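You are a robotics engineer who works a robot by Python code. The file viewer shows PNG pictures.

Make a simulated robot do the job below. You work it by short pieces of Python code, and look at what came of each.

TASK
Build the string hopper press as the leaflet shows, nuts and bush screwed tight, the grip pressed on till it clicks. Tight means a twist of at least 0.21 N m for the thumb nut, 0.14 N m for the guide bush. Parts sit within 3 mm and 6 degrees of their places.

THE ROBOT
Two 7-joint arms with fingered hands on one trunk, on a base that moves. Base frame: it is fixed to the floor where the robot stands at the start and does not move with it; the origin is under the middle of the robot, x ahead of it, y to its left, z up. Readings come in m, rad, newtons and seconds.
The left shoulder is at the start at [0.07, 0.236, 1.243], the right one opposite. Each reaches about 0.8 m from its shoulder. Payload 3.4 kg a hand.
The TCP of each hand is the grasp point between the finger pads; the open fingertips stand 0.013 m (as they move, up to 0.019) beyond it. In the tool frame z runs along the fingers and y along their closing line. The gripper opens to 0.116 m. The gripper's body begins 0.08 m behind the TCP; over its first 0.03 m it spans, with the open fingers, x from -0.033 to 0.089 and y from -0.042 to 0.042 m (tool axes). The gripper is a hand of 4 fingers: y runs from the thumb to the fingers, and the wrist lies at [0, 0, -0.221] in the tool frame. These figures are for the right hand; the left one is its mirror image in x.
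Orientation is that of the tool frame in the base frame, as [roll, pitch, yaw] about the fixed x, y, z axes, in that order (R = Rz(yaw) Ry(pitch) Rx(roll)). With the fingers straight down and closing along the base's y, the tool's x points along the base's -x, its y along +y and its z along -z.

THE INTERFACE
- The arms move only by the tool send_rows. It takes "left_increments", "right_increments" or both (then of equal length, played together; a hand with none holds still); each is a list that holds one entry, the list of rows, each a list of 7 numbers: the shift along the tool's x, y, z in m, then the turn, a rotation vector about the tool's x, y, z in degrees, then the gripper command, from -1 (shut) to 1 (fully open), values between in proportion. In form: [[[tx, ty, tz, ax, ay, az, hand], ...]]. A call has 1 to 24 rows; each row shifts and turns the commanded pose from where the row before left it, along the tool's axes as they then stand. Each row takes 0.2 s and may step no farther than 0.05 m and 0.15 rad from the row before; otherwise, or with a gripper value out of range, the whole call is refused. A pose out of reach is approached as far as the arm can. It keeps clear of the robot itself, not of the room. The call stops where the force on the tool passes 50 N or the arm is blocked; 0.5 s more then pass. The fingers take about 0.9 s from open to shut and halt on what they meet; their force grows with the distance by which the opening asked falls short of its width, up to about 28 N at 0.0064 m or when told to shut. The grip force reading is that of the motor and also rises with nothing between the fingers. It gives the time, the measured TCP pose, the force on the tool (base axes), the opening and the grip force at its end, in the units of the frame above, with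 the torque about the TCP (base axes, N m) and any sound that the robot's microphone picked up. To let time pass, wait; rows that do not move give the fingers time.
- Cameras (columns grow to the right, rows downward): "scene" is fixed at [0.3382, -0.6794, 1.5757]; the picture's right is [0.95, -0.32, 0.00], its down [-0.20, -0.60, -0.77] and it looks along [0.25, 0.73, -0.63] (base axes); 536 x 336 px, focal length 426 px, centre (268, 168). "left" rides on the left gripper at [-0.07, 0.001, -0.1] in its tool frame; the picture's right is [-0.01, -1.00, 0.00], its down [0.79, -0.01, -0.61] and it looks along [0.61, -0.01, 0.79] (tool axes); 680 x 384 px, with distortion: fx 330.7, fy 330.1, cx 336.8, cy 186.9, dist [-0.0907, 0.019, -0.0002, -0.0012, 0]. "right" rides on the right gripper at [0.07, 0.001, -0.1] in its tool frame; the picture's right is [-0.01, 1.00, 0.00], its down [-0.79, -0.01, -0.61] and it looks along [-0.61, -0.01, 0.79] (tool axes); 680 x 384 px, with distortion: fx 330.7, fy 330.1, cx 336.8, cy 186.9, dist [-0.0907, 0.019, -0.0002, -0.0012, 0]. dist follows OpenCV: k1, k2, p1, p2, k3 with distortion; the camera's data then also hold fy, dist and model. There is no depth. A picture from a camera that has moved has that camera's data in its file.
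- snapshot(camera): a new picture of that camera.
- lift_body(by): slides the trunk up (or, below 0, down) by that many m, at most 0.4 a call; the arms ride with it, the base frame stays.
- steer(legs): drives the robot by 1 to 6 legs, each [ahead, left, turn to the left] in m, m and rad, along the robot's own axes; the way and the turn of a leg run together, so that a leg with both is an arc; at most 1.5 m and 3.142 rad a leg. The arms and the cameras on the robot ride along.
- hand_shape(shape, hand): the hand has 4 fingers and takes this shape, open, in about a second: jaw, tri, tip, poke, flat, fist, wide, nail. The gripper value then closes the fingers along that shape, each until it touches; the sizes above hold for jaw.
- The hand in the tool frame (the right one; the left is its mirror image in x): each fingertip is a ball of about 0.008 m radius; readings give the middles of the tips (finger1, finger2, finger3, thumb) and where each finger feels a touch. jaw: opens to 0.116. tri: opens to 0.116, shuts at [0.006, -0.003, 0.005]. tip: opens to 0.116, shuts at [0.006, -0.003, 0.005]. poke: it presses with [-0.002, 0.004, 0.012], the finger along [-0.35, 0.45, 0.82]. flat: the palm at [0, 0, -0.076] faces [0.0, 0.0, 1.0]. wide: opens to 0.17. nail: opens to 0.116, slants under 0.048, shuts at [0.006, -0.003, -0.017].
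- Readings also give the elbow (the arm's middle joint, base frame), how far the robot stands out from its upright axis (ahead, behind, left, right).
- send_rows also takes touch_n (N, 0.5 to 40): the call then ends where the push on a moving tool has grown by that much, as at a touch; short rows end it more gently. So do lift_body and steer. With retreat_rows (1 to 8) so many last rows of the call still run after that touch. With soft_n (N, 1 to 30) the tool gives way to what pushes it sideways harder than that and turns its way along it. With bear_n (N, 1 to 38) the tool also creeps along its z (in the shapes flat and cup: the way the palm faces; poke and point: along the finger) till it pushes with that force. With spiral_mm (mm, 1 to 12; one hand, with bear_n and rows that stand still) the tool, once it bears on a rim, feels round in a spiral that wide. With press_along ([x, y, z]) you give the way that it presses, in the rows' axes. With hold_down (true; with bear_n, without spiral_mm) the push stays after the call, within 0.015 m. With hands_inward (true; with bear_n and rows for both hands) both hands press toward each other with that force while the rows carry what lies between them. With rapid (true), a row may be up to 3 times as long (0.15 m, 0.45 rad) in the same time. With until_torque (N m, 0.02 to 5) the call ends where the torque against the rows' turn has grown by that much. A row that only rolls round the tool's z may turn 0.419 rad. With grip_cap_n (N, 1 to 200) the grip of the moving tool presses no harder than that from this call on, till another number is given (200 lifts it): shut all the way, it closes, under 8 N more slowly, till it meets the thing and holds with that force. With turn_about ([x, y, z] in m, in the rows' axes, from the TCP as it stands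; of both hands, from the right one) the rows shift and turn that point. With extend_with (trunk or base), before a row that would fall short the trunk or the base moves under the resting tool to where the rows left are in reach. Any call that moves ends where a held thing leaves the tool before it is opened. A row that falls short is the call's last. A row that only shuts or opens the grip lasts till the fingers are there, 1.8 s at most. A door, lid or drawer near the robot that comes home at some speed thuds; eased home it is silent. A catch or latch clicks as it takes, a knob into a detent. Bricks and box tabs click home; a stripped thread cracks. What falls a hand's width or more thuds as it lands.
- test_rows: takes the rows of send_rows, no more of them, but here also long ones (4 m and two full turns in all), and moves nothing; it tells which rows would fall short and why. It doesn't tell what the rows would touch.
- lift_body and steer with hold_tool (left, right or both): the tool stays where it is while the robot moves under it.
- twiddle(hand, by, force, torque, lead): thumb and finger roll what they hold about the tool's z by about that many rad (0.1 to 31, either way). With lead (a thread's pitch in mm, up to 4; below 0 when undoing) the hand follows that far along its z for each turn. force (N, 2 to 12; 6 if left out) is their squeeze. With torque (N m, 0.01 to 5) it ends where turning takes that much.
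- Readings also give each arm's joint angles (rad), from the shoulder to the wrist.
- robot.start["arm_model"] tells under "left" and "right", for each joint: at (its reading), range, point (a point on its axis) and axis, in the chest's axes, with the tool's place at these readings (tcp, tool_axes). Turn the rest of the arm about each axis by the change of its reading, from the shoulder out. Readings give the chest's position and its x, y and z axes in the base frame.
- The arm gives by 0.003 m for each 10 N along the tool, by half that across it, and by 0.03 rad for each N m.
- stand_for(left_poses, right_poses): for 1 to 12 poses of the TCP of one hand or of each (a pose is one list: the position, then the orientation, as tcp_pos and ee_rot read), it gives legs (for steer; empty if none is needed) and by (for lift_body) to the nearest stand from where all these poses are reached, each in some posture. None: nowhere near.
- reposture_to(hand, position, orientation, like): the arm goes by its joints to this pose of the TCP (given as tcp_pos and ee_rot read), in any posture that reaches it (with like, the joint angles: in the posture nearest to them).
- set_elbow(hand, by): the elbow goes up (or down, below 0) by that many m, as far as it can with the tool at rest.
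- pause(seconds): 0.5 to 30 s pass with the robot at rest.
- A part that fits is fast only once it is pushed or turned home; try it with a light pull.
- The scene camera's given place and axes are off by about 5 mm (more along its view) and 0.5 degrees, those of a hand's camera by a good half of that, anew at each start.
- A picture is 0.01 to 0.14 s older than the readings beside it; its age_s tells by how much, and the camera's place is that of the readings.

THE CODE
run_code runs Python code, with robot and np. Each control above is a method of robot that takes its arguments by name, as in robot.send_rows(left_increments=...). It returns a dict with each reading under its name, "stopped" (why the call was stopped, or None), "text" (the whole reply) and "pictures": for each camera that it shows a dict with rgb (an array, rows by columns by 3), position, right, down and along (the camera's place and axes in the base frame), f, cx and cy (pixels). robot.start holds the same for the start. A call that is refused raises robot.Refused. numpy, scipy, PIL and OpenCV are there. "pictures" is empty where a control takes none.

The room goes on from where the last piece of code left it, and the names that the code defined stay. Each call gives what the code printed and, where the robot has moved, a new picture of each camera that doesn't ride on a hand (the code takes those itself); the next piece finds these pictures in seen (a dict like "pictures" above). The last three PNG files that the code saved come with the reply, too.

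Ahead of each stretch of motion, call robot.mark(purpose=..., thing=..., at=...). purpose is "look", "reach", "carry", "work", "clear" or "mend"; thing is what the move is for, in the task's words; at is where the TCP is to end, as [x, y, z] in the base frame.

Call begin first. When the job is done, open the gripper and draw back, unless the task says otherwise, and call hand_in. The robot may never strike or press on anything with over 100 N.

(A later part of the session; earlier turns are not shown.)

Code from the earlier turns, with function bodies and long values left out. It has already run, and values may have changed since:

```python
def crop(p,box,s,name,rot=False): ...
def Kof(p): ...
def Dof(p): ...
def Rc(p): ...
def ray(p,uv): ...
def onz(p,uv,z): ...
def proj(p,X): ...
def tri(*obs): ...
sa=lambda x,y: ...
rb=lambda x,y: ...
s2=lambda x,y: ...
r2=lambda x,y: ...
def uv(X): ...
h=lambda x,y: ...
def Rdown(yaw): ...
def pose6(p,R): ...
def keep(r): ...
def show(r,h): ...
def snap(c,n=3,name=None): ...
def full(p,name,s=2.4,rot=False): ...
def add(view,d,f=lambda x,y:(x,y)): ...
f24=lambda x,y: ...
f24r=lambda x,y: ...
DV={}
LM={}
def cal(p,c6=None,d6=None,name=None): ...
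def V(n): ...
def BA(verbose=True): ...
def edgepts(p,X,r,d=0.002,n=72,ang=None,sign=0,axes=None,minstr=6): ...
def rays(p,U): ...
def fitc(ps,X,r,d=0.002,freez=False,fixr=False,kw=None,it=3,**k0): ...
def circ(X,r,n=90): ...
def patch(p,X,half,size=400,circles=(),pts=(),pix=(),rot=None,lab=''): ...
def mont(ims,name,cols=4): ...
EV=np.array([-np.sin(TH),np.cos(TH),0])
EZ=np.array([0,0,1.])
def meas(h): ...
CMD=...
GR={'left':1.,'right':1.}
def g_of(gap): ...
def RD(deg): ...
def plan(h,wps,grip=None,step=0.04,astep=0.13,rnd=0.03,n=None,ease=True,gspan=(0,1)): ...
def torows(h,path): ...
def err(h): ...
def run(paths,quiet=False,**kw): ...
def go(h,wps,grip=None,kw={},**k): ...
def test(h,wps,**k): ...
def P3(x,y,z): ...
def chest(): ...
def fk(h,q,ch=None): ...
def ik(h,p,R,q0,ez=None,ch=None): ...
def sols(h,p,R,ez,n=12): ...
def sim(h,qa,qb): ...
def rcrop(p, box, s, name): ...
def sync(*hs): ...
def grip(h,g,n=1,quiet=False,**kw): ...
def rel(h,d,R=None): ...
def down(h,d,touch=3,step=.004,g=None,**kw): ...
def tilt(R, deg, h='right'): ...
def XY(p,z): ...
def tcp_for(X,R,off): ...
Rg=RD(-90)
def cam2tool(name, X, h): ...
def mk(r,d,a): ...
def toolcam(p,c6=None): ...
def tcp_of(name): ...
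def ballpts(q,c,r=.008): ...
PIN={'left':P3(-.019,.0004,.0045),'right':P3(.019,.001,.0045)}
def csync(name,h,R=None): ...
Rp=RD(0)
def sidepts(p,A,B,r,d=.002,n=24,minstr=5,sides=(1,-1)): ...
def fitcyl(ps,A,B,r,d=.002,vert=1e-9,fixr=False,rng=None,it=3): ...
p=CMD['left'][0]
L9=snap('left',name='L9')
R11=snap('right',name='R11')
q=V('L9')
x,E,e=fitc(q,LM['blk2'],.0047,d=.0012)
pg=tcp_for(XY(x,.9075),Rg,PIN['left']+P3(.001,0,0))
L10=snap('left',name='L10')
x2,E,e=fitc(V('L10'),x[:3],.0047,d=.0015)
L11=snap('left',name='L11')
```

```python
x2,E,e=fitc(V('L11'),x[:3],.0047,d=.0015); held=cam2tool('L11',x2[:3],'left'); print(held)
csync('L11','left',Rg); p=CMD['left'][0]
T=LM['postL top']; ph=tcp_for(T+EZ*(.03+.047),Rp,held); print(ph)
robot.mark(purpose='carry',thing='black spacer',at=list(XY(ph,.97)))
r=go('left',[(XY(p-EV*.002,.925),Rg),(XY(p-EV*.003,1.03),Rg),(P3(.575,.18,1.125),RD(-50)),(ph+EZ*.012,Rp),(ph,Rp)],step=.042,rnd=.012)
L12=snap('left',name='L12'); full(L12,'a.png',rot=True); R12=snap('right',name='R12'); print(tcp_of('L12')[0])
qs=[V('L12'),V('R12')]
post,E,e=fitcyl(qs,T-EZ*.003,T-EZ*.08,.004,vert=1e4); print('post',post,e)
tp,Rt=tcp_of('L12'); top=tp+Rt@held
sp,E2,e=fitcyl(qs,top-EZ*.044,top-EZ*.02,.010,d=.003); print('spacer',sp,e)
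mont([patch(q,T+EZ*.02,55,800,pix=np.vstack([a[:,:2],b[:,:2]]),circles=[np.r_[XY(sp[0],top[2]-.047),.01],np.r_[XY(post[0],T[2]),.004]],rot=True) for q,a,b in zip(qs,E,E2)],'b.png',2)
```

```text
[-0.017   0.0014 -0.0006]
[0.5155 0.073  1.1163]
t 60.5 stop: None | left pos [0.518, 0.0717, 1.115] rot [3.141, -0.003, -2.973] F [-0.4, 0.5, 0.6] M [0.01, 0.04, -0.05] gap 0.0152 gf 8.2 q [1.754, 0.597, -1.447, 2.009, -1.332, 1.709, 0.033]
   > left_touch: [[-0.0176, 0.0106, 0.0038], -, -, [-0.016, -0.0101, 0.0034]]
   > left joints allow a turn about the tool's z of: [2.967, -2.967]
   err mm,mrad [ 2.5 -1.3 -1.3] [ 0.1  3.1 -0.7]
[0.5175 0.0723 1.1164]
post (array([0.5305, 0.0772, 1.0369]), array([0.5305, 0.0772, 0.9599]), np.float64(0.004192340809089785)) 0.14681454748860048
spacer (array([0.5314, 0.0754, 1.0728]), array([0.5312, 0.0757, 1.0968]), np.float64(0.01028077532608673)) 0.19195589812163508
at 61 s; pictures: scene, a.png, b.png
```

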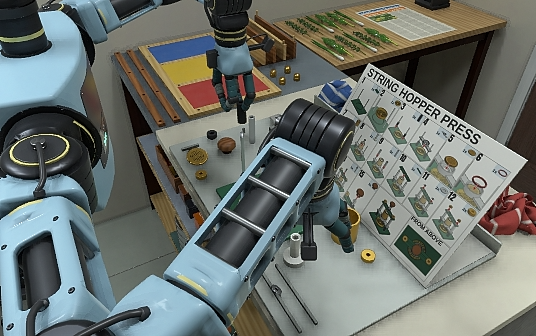

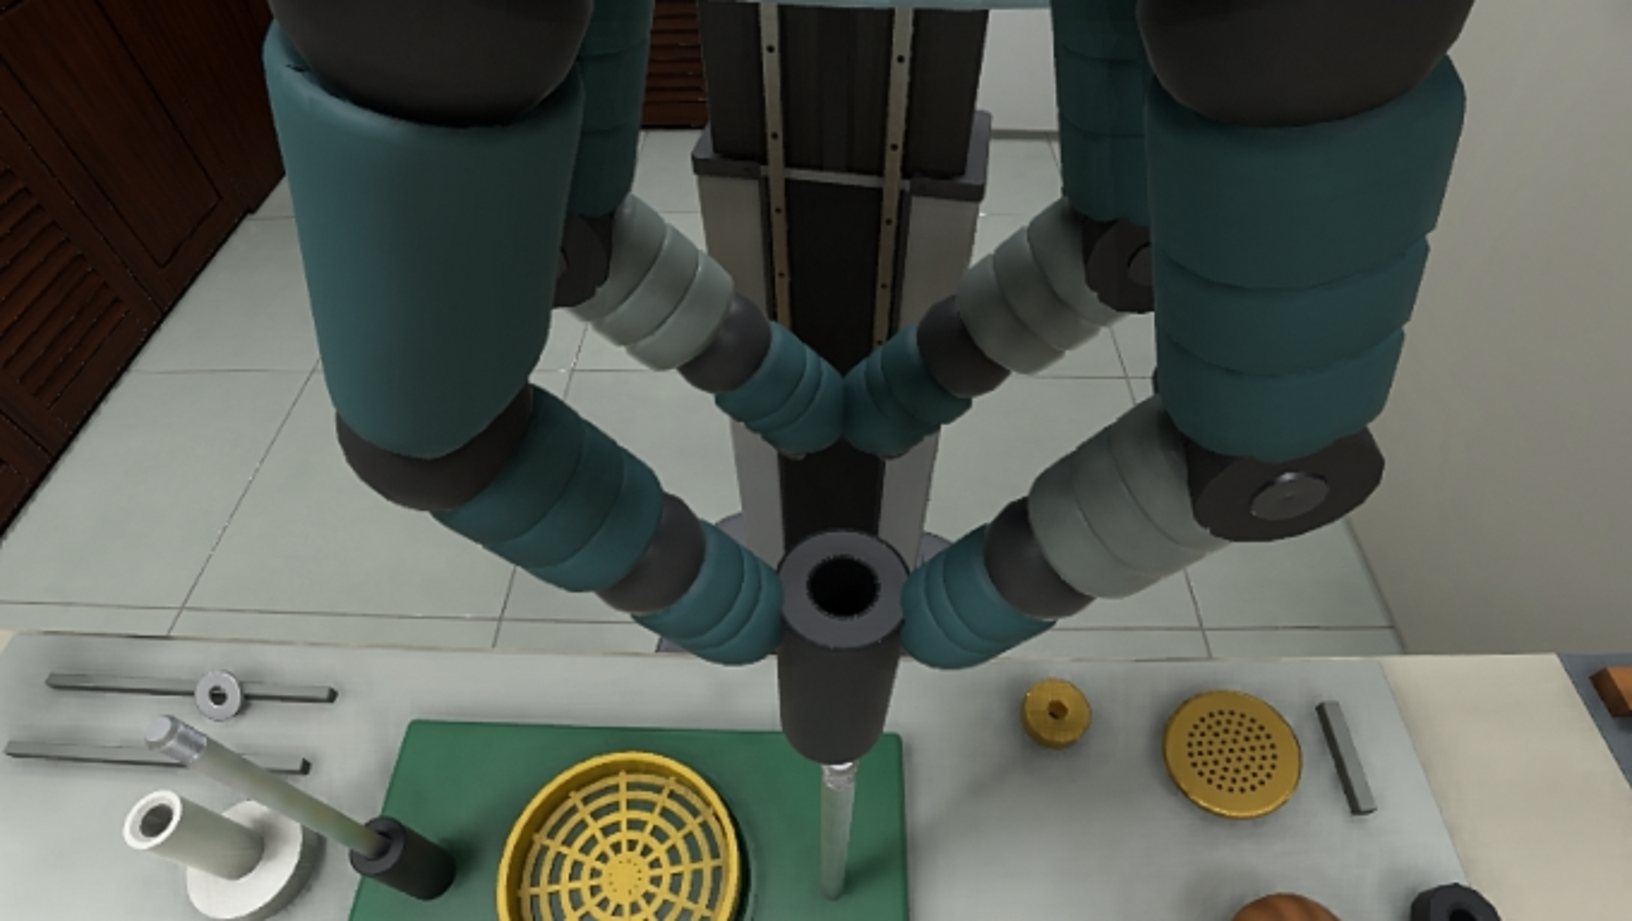

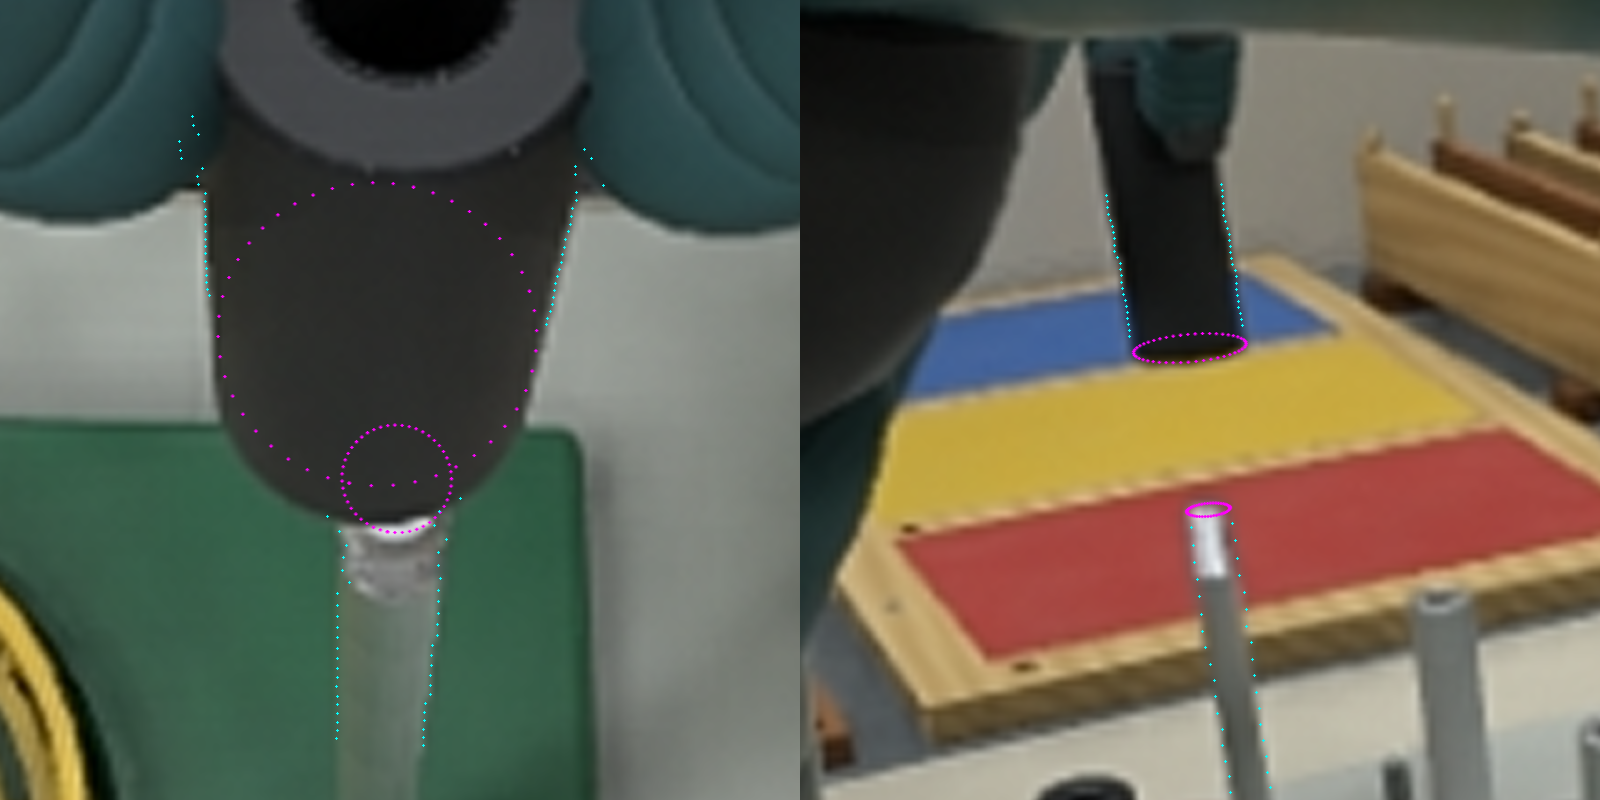

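```python
r=go('left',[rel('left',(-.0012,.0017,-.010)),rel('left',(-.0012,.0017,-.023))],step=.02,rnd=.004)
def align(ln,rn,T,rad,ztop,zbot,post_r=.004,name='b.png',half=55,prng=(.003,.08),d=.003,xy=None):
    qs=[V(ln),V(rn)]
    post,E,e=fitcyl(qs,T-EZ*prng[0],T-EZ*prng[1],post_r,vert=1e4,fixr=True)
    c=T if xy is None else xy
    sp,E2,e2=fitcyl(qs,XY(c,zbot+.003),XY(c,ztop),rad,d=d,fixr=True)
    print('post',post[0],round(e,2),'part',sp[0],sp[1],round(e2,2),'offset mm',((sp[0]-post[0])[:2]*1000).round(1))
    mont([patch(q,T+EZ*.01,half,800,pix=np.vstack([a[:,:2],b[:,:2]]),circles=[np.r_[XY(sp[0],zbot),rad],np.r_[XY(post[0],T[2]),post_r]],rot=True) for q,a,b in zip(qs,E,E2)],name,2)
    return post,sp
L13=snap('left',name='L13'); R13=snap('right',name='R13'); tp=tcp_of('L13')[0]; print(tp)
align('L13','R13',T,.0099,tp[2]-.026,tp[2]-.0465);
```

```text
t 61.6 stop: None | left pos [0.5158, 0.075, 1.0913] rot [3.141, -0.003, -2.973] F [0.9, 0.6, -0.3] M [0.0, -0.01, 0.0] gap 0.0152 gf 8.4 q [1.714, 0.614, -1.478, 2.042, -1.384, 1.67, 0.038]
   > left_touch: [[-0.0167, 0.0104, 0.0046], -, -, [-0.0169, -0.0094, 0.0034]]
   > left joints allow a turn about the tool's z of: [2.967, -2.967]
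   err mm,mrad [ 1.5  0.3 -2. ] [ 0.1  3.1 -0.7]
[0.516  0.0726 1.0915]
post [0.5304 0.0754 1.0369] 0.19 part [0.5297 0.0745 1.048 ] [0.5298 0.0762 1.0655] 0.26 offset mm [-0.6 -0.9]
at 62 s; pictures: scene, b.png
```

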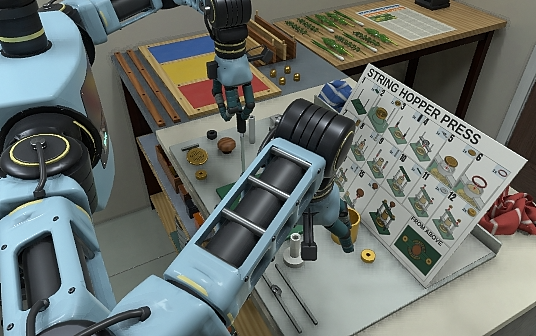

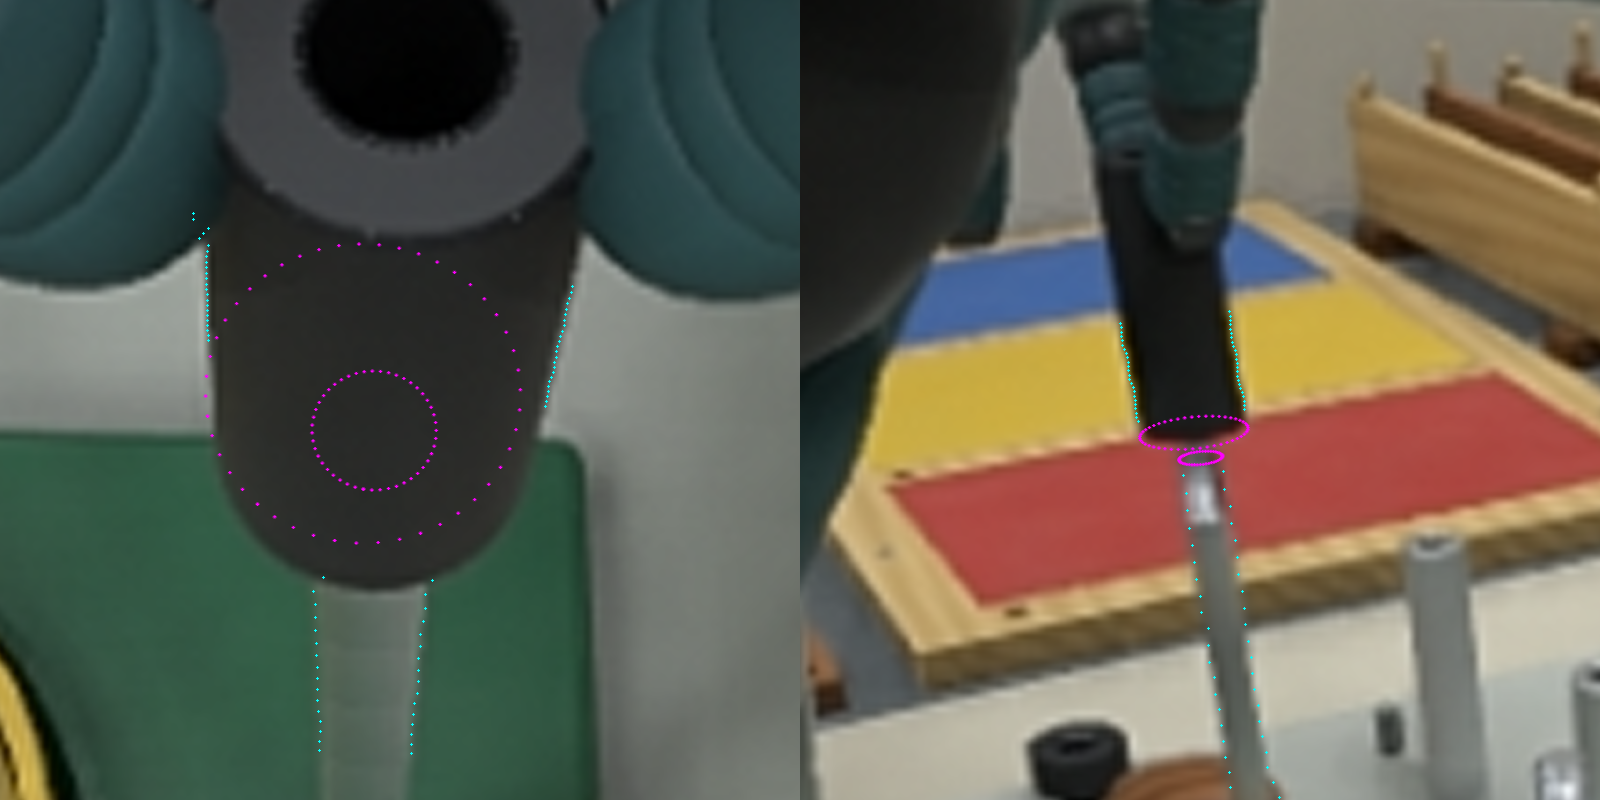

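```python
p=CMD['left'][0]; CMD['left']=(p,Rp)
def slide(h,d,touch=4,step=.005,shift=(0,0,0)):
    n=int(np.ceil(abs(d)/step)); p,R=CMD[h]
    r=run({h:[(p+np.array(shift)-EZ*d*(i+1)/n,R,GR[h]) for i in range(n)]},touch_n=touch)
    CMD[h]=(CMD[h][0],R); return r
r=slide('left',.12)
L14=snap('left',name='L14'); R14=snap('right',name='R14')
mont([patch(V('L14'),T-EZ*.05,150,800,rot=True),patch(V('R14'),T-EZ*.06,100,800,rot=True)],'a.png',2)
```

```text
t 66.8 stop: None | left pos [0.5162, 0.0752, 0.972] rot [3.141, -0.003, -2.974] F [0.8, -3.1, 0.1] M [-0.03, -0.04, -0.04] gap 0.0153 gf 8.0 q [1.532, 0.618, -1.686, 2.061, -1.662, 1.463, 0.045]
   > left_touch: [[-0.0165, 0.0092, 0.0039], -, -, [-0.0172, -0.0097, 0.0043]]
   > left joints allow a turn about the tool's z of: [2.967, -2.967]
   err mm,mrad [ 1.9  0.5 -1.3] [ 0.1  3.1 -1.7]
at 67 s; pictures: scene, a.png
```

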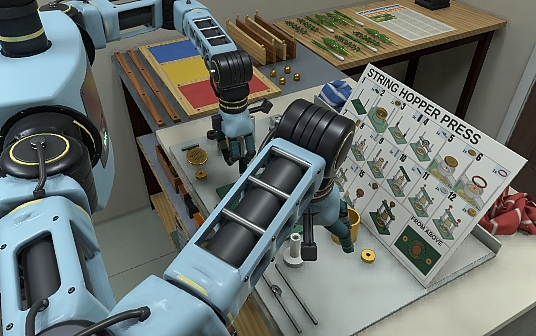

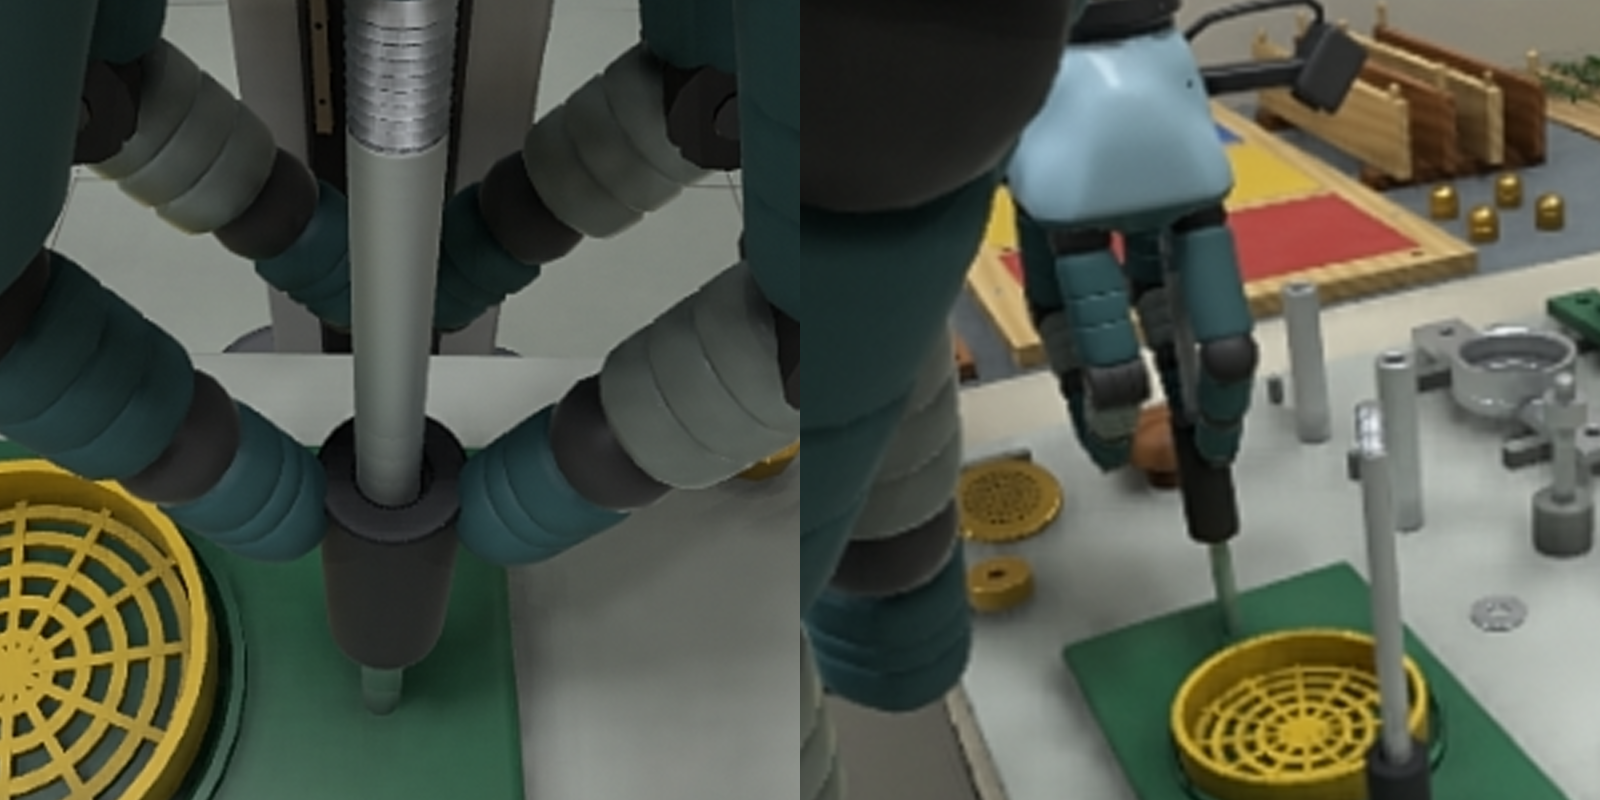

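```python
robot.mark(purpose='clear',thing='black spacer',at=list(XY(CMD['left'][0],1.10)))
r=grip('left',g_of(.034))
add('L10',{'long1':(839,149),'bar hole':(1601,298),'disc':(127,454),'blk2':(835,596)},f24r)
BA(False); print(LM['cradle hole'],LM['bar hole'])
cc=LM['cradle hole']-EV*.08
print(tri((V('L9'),f24r(1272,675)),(V('R7'),f24r(815,258)),(V('S0'),s2(1008,312))))
x,E,e=fitc([V('L9'),V('R7'),V('R1')],XY(cc,.9),.036,d=.003,freez=True,it=4); print(x,e)
mont([patch(V(v),x,hf,800,circles=[x],pts=[LM['cradle hole'],LM['cradle hole']-EV*.16],rot=v[0]!='S') for v,hf in (('L9',110),('L10',130),('R7',45),('R1',65))],'a.png',2)
```

```text
t 68.0 stop: None | left pos [0.5163, 0.0756, 0.972] rot [3.141, -0.003, -2.973] F [-0.4, 0.8, 0.2] M [-0.01, 0.01, -0.02] gap 0.0338 gf 0.1 q [1.532, 0.618, -1.686, 2.061, -1.662, 1.463, 0.045]
   > left joints allow a turn about the tool's z of: [2.967, -2.967]
   err mm,mrad [ 2.   0.9 -1.3] [ 0.1  3.1 -0.7]
   tips [[-0.0191, 0.0249, 0.0048], [0.0193, 0.0231, 0.0047], [0.0186, -0.024, 0.0038], [-0.0199, -0.0246, 0.0053]]
[0.7095 0.3363 0.8862] [0.8018 0.3464 0.8881]
(array([0.722 , 0.2535, 0.9031]), [np.float64(0.2), np.float64(0.6), np.float64(0.5)])
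[0.7244 0.2588 0.9    0.0341] 0.1694563800655427
at 68 s; pictures: scene, a.png
```

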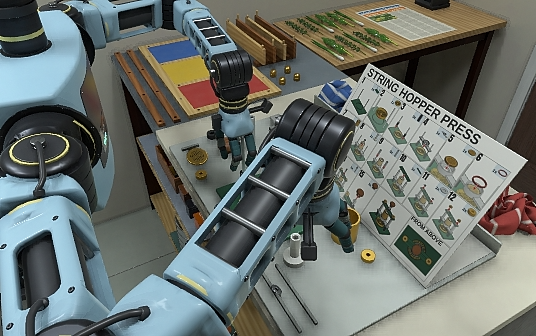

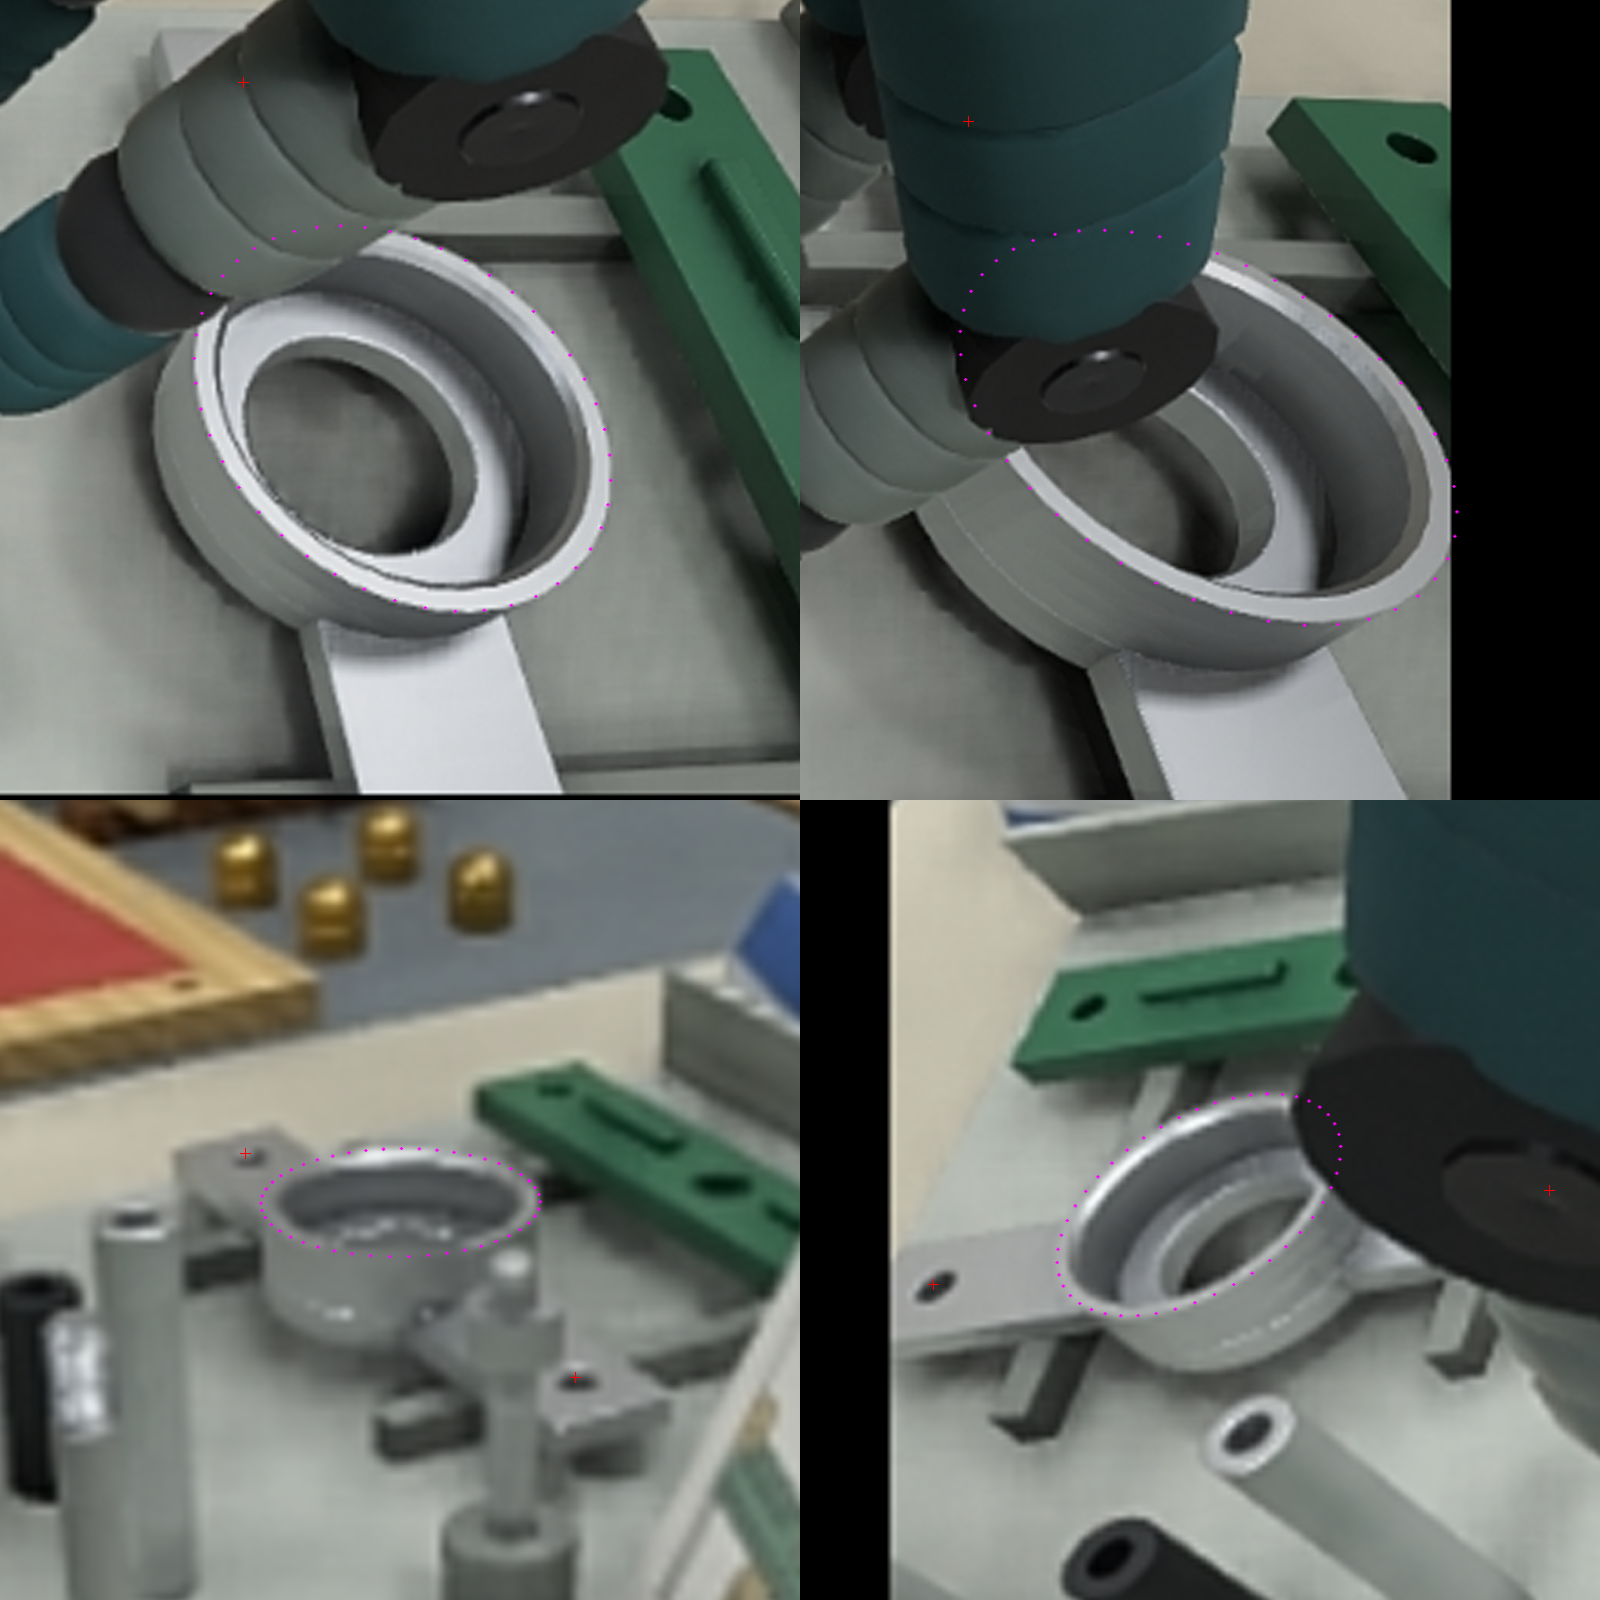

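```python
p=CMD['left'][0]
cc=P3(.723,.2565,0)
test('left',[(XY(p,1.09),Rp),(XY(cc,1.05),Rp),(XY(cc,.9),Rp)])
r=go('left',[(XY(p,1.095),Rp),(P3(.62,.17,1.09),Rp),(XY(cc,1.02),Rp)],step=.042,rnd=.025)
robot.mark(purpose='reach',thing='cradle (grey bridge with cup)',at=list(XY(cc,.9)))
r=robot.hand_shape(shape='jaw',hand='left'); keep(r); GR['left']=1.
L15=snap('left',name='L15'); full(L15,'a.png',rot=True); R15=snap('right',name='R15'); rcrop(R15,(480,160,1000,680),5,'b.png')
```

```text
every row is in reach
left fingertips at the last pose, as now bent (base frame): [[0.738, 0.285, 0.895], [0.701, 0.277, 0.895], [0.709, 0.23, 0.895], [0.747, 0.236, 0.894]]
t 71.1 stop: None | left pos [0.7249, 0.2577, 1.0186] rot [3.139, -0.001, -2.973] F [-0.1, 0.4, 0.0] M [0.0, 0.01, -0.01] gap 0.0342 gf 0.0 q [1.559, 0.663, -1.552, 1.18, -1.585, 1.578, -0.888]
   > left joints allow a turn about the tool's z of: [2.094, -3.84]
   err mm,mrad [ 1.9  1.2 -1.4] [ 2.4  1.4 -0.7]
at 72 s; pictures: scene, a.png, b.png
```

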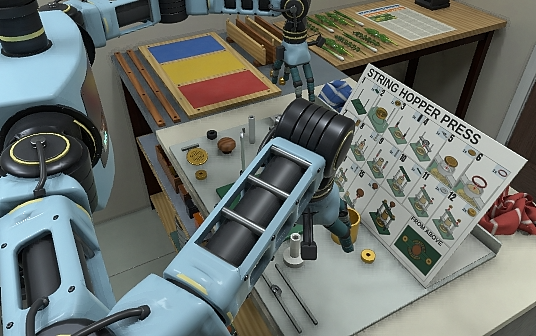

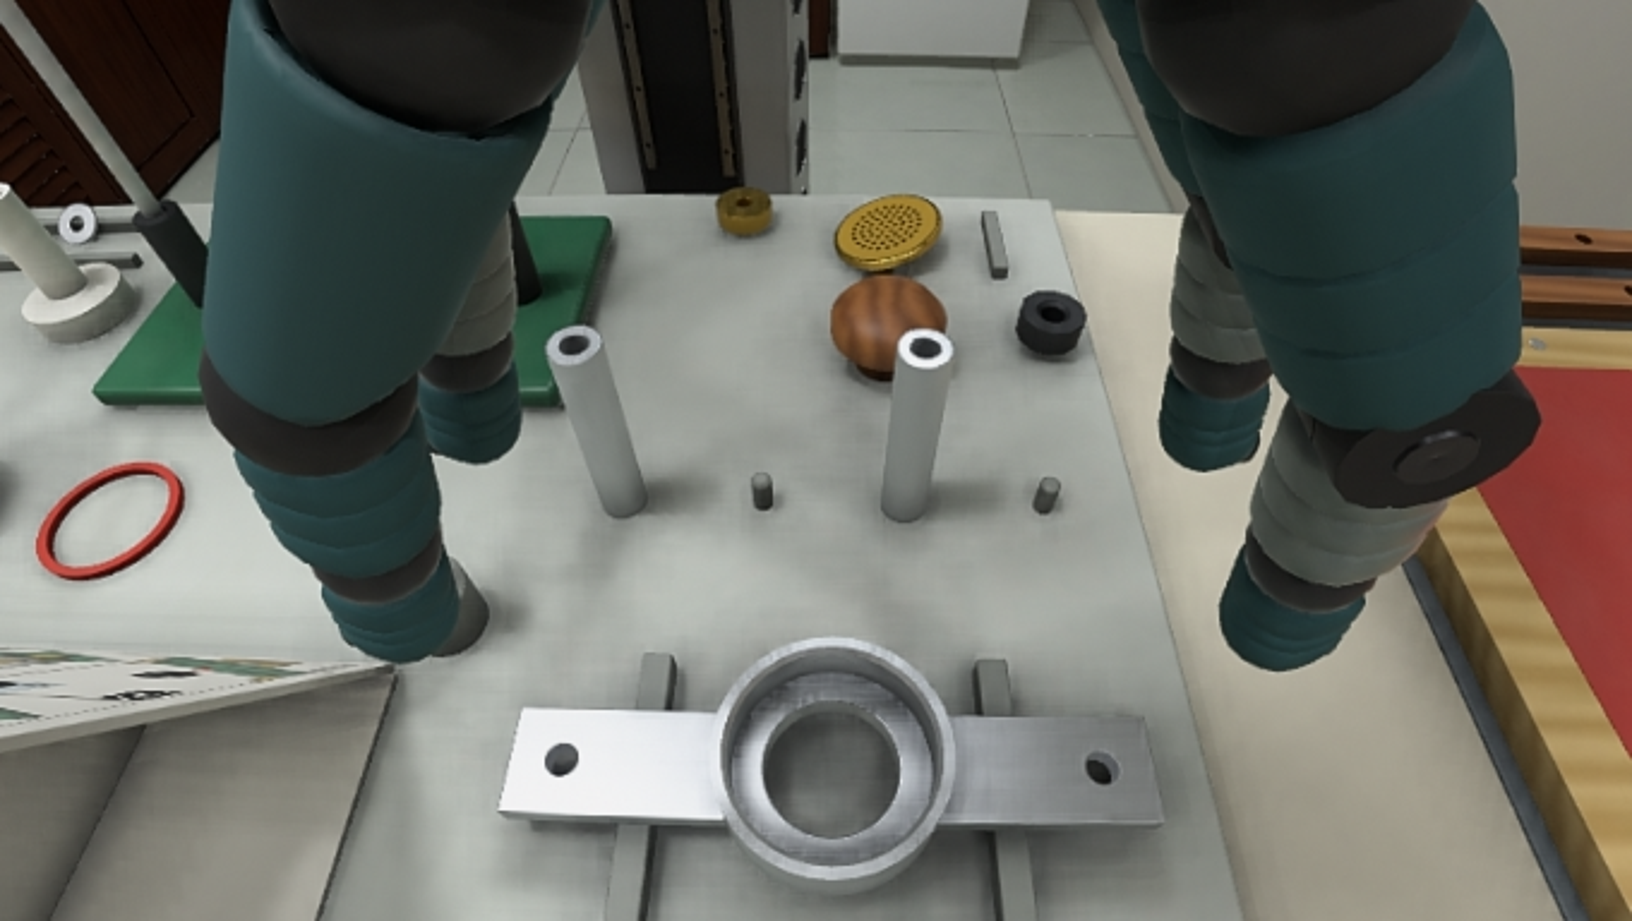

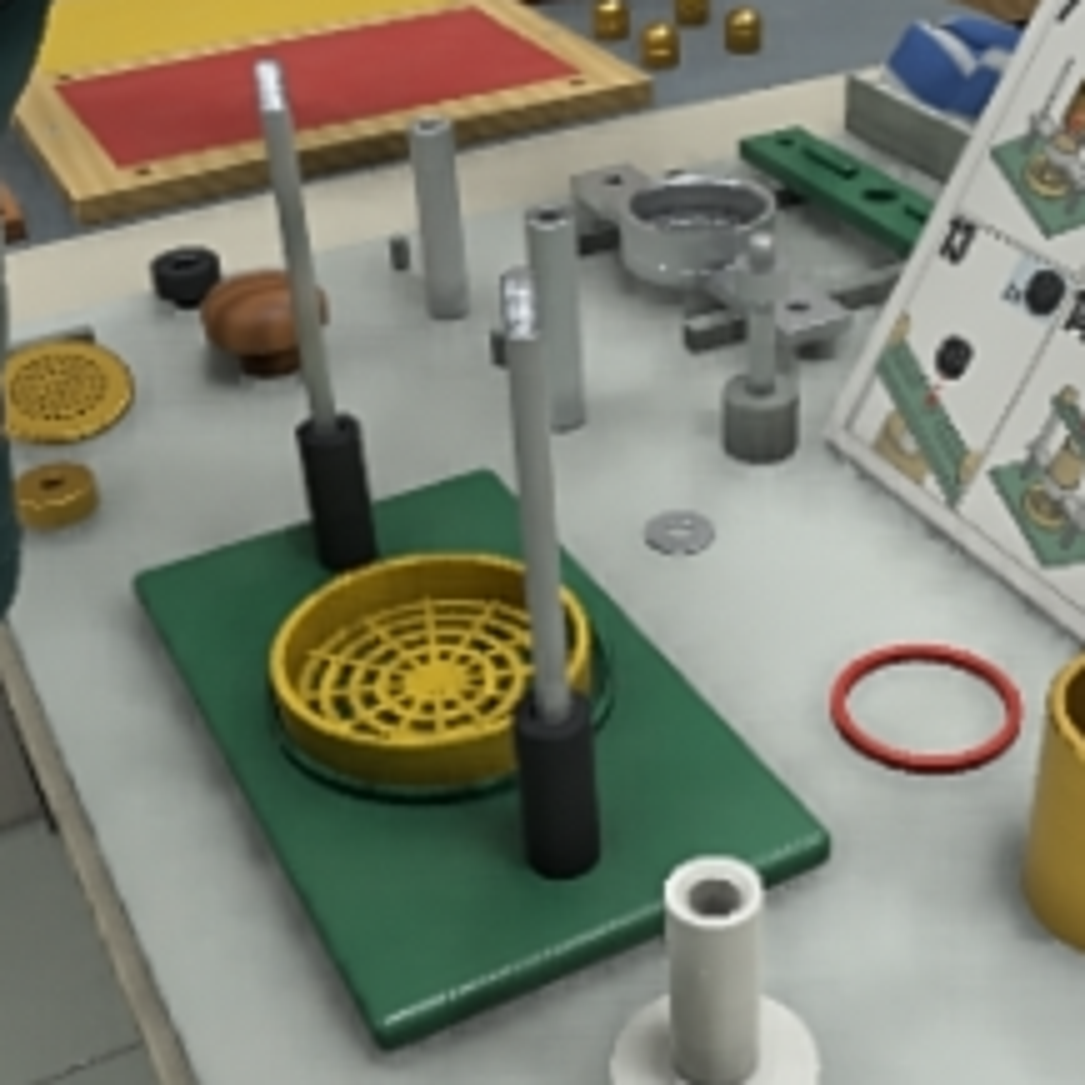

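```python
add('L15',{'cradle hole':(1102,767),'cradle hole2':(561,759),'long1':(925,347),'long2':(574,344),'bush':(1052,313),'nutL':(744,202),'disc':(889,230),'ring':(111,519),'washer1':(77,222)},f24r)
add('S0',{'cradle hole2':(1158,507)},s2)
BA(False); q=V('L15'); print(DV['L15'])
h1=fitc(q,LM['cradle hole'],.005,d=.0012)[0]; h2=fitc(q,XY(LM['cradle hole2'],LM['cradle hole'][2]),.005,d=.0012)[0]
print(h1,h2,np.linalg.norm(h1[:2]-h2[:2]),np.degrees(np.arctan2(-(h1[0]-h2[0]),h1[1]-h2[1])),LM['cradle hole2'])
cc=(h1[:3]+h2[:3])/2
rim=fitc(q,XY(cc,.9015),.034,d=.0015,ang=(90,270))[0]; print(cc,rim)
for r0,z in((.0205,.886),(.029,.886),(.031,.9015)): print(fitc(q,XY(cc,z),r0,d=.0012)[0])
mont([patch(q,cc,150,1500,circles=[h1,h2,rim],rot=True)[300:1200]],'a.png',1)
```

```text
[-0.0007 -0.0003  0.      0.0007  0.0005  0.0016]
[0.7111 0.3373 0.8848 0.0049] [0.7374 0.1804 0.8848 0.0049] 0.1591264110367665 9.515967020061318 [0.7368 0.1795 0.8833]
[0.7242 0.2589 0.8848] [0.7244 0.2589 0.9015 0.0337]
[0.7245 0.2588 0.886  0.0201]
[0.7243 0.2589 0.886  0.029 ]
[0.7243 0.2588 0.9015 0.0306]
at 72 s; pictures: a.png
```

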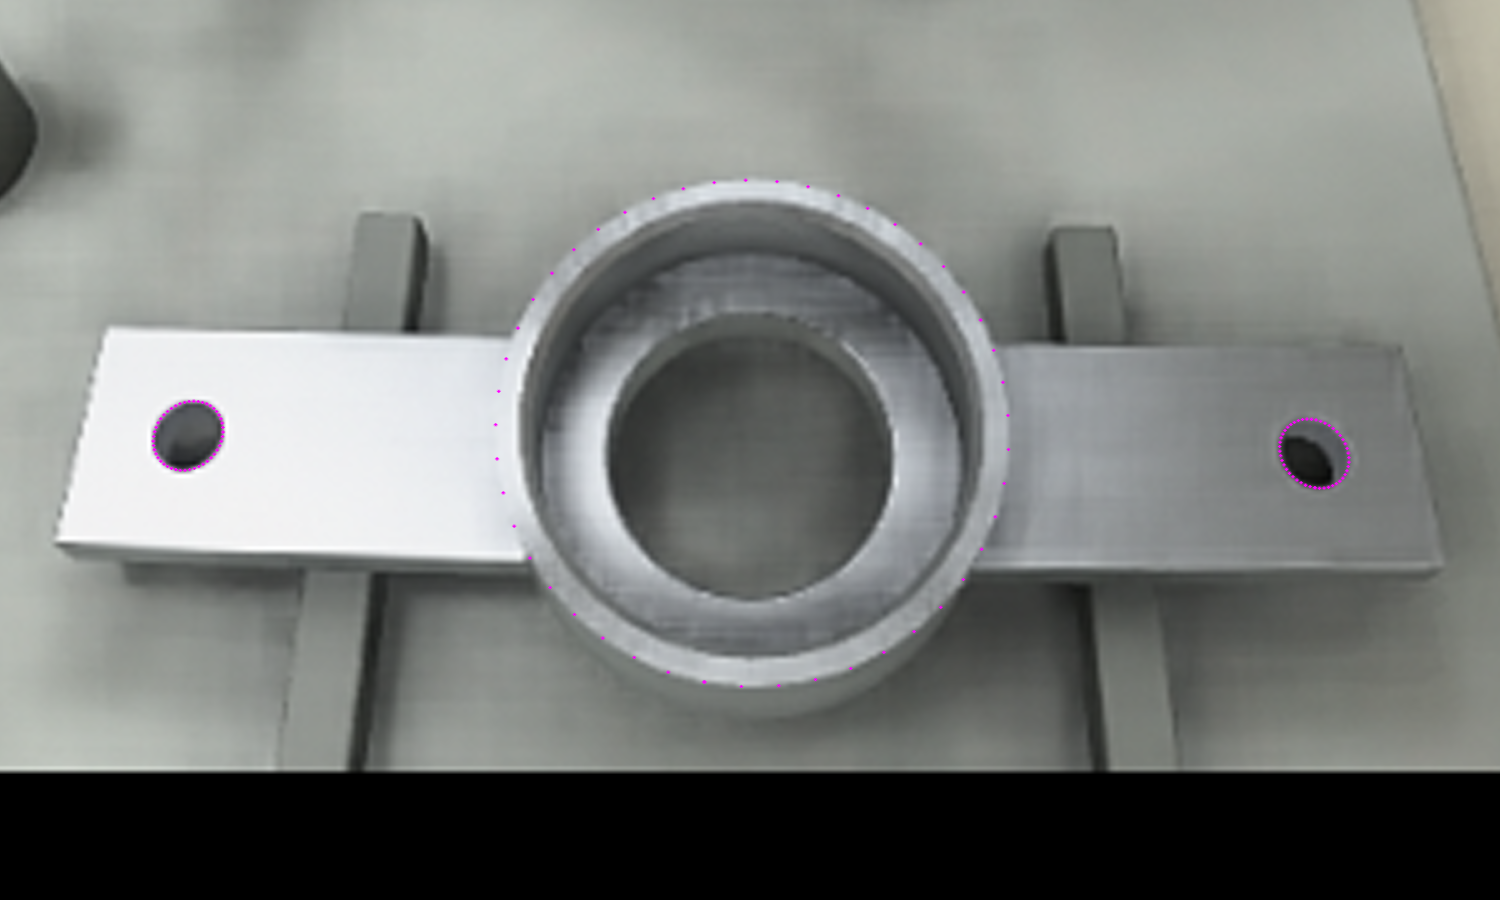

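```python
csync('L15','left',Rp)
pg=tcp_for(XY(cc,.8935),Rp,(0,.0004,.0048)); print(pg,CMD['left'][0])
r=go('left',[(pg,Rp)],grip=g_of(.074),gspan=(0,.7),step=.03)
r=grip('left',-1,n=2,grip_cap_n=16)
L16=snap('left',name='L16'); full(L16,'a.png',rot=True)
```

```text
[0.7243 0.2585 0.8983] [0.7248 0.2576 1.0197]
t 73.8 stop: None | left pos [0.7246, 0.258, 0.8984] rot [3.14, -0.001, -2.972] F [0.1, -0.2, -0.3] M [0.0, 0.02, 0.0] gap 0.0735 gf 0.0 q [1.368, 0.599, -1.63, 1.063, -1.637, 1.337, -0.925]
   > left joints allow a turn about the tool's z of: [1.92, -3.84]
   err mm,mrad [ 0.3 -0.5  0.1] [1.4 1.3 0.3]
t 76.0 stop: None | left pos [0.7248, 0.258, 0.8982] rot [3.139, -0.001, -2.972] F [-0.5, 0.6, -0.5] M [0.06, 0.0, 0.03] gap 0.0516 gf 15.9 q [1.368, 0.599, -1.63, 1.065, -1.639, 1.337, -0.925]
   > left_touch: [[-0.0157, 0.0294, 0.0049], [0.0162, 0.0311, 0.0038], [0.0158, -0.0293, 0.0042], [-0.0172, -0.0277, 0.0038]]
   > left joints allow a turn about the tool's z of: [1.92, -3.84]
   err mm,mrad [ 0.5 -0.5 -0.1] [2.4 1.4 0.3]
   tips [[-0.0191, 0.035, 0.0052], [0.0188, 0.0358, 0.0037], [0.0195, -0.0335, 0.0051], [-0.0189, -0.0325, 0.0035]]
at 76 s; pictures: scene, a.png
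```

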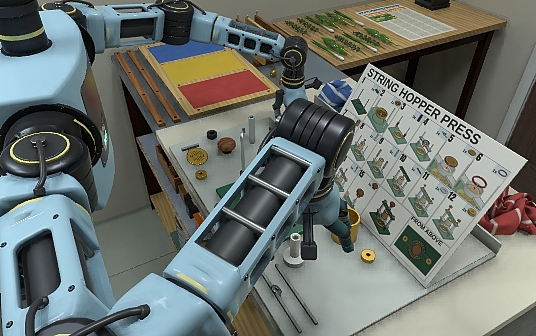

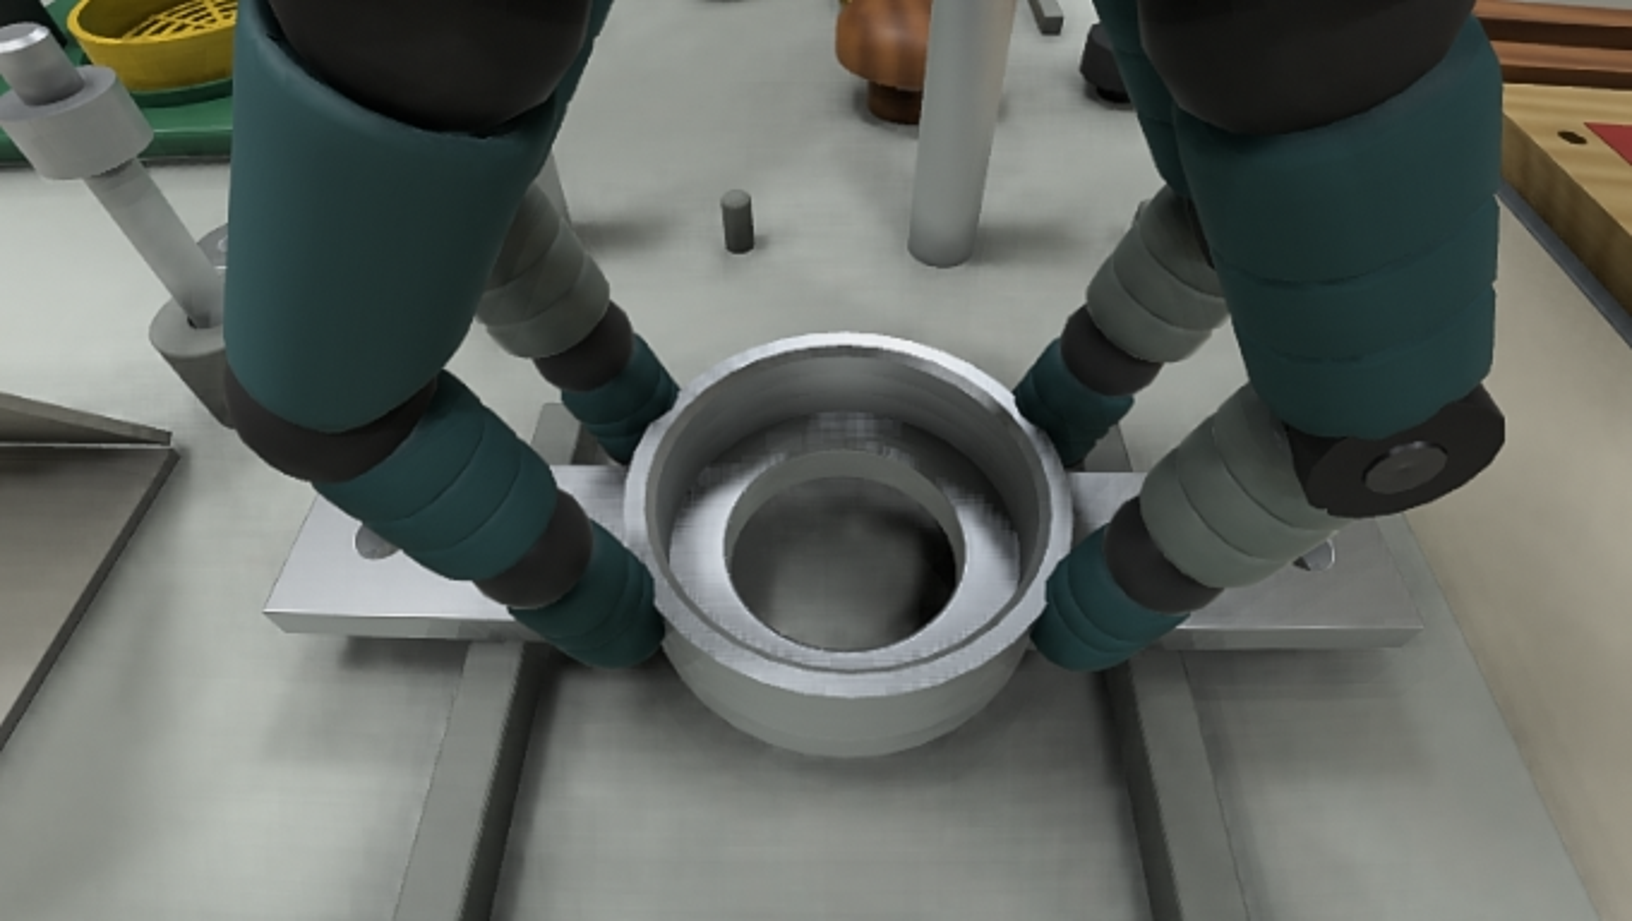

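```python
q=V('L16'); rim=fitc(q,XY(cc,.9005),.0306,d=.002)[0]; fl=fitc(q,XY(cc,.884),.0201,d=.002)[0]; print(rim,fl,tcp_of('L16')[0])
held=cam2tool('L16',rim[:3],'left'); print(held,cam2tool('L16',fl[:3],'left'))
PC=(LM['postL top']+LM['postR top'])/2; dv=LM['postL top']-LM['postR top']; print(PC,np.degrees(np.arctan2(-dv[0],dv[1])))
p=CMD['left'][0]; ph=tcp_for(XY(PC,1.108),Rp,held)
robot.mark(purpose='carry',thing='cradle (grey bridge with cup)',at=list(XY(ph,.945)))
r=go('left',[(XY(p,1.0),Rp),(P3(.63,.17,1.115),Rp),(ph+EZ*.008,Rp),(ph,Rp)],step=.04,rnd=.03)
L17=snap('left',name='L17'); full(L17,'a.png',rot=True); R17=snap('right',name='R17'); rcrop(R17,(450,20,1000,480),6,'b.png')
```

```text
[0.7249 0.2587 0.9005 0.0311] [0.7217 0.2594 0.884  0.0205] [0.724  0.258  0.8995]
[-0.001   0.0005 -0.001 ] [0.002  0.0017 0.0155]
[ 0.5452 -0.0017  1.0399] 9.588438236334182
t 79.3 stop: None | left pos [0.546, -0.0036, 1.1066] rot [3.139, 0.001, -2.972] F [-0.3, -0.4, -1.6] M [-0.02, -0.01, -0.02] gap 0.0515 gf 15.9 q [1.74, 0.309, -1.484, 1.733, -1.393, 1.681, 0.038]
   > left_touch: [[-0.0156, 0.0304, 0.005], [0.0159, 0.0303, 0.0042], [0.0158, -0.0287, 0.0053], [-0.0172, -0.0284, 0.0042]]
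   > left joints allow a turn about the tool's z of: [2.967, -2.967]
   err mm,mrad [ 1.7 -1.2 -0.4] [ 2.7 -0.5  0.3]
at 79 s; pictures: scene, a.png, b.png
```

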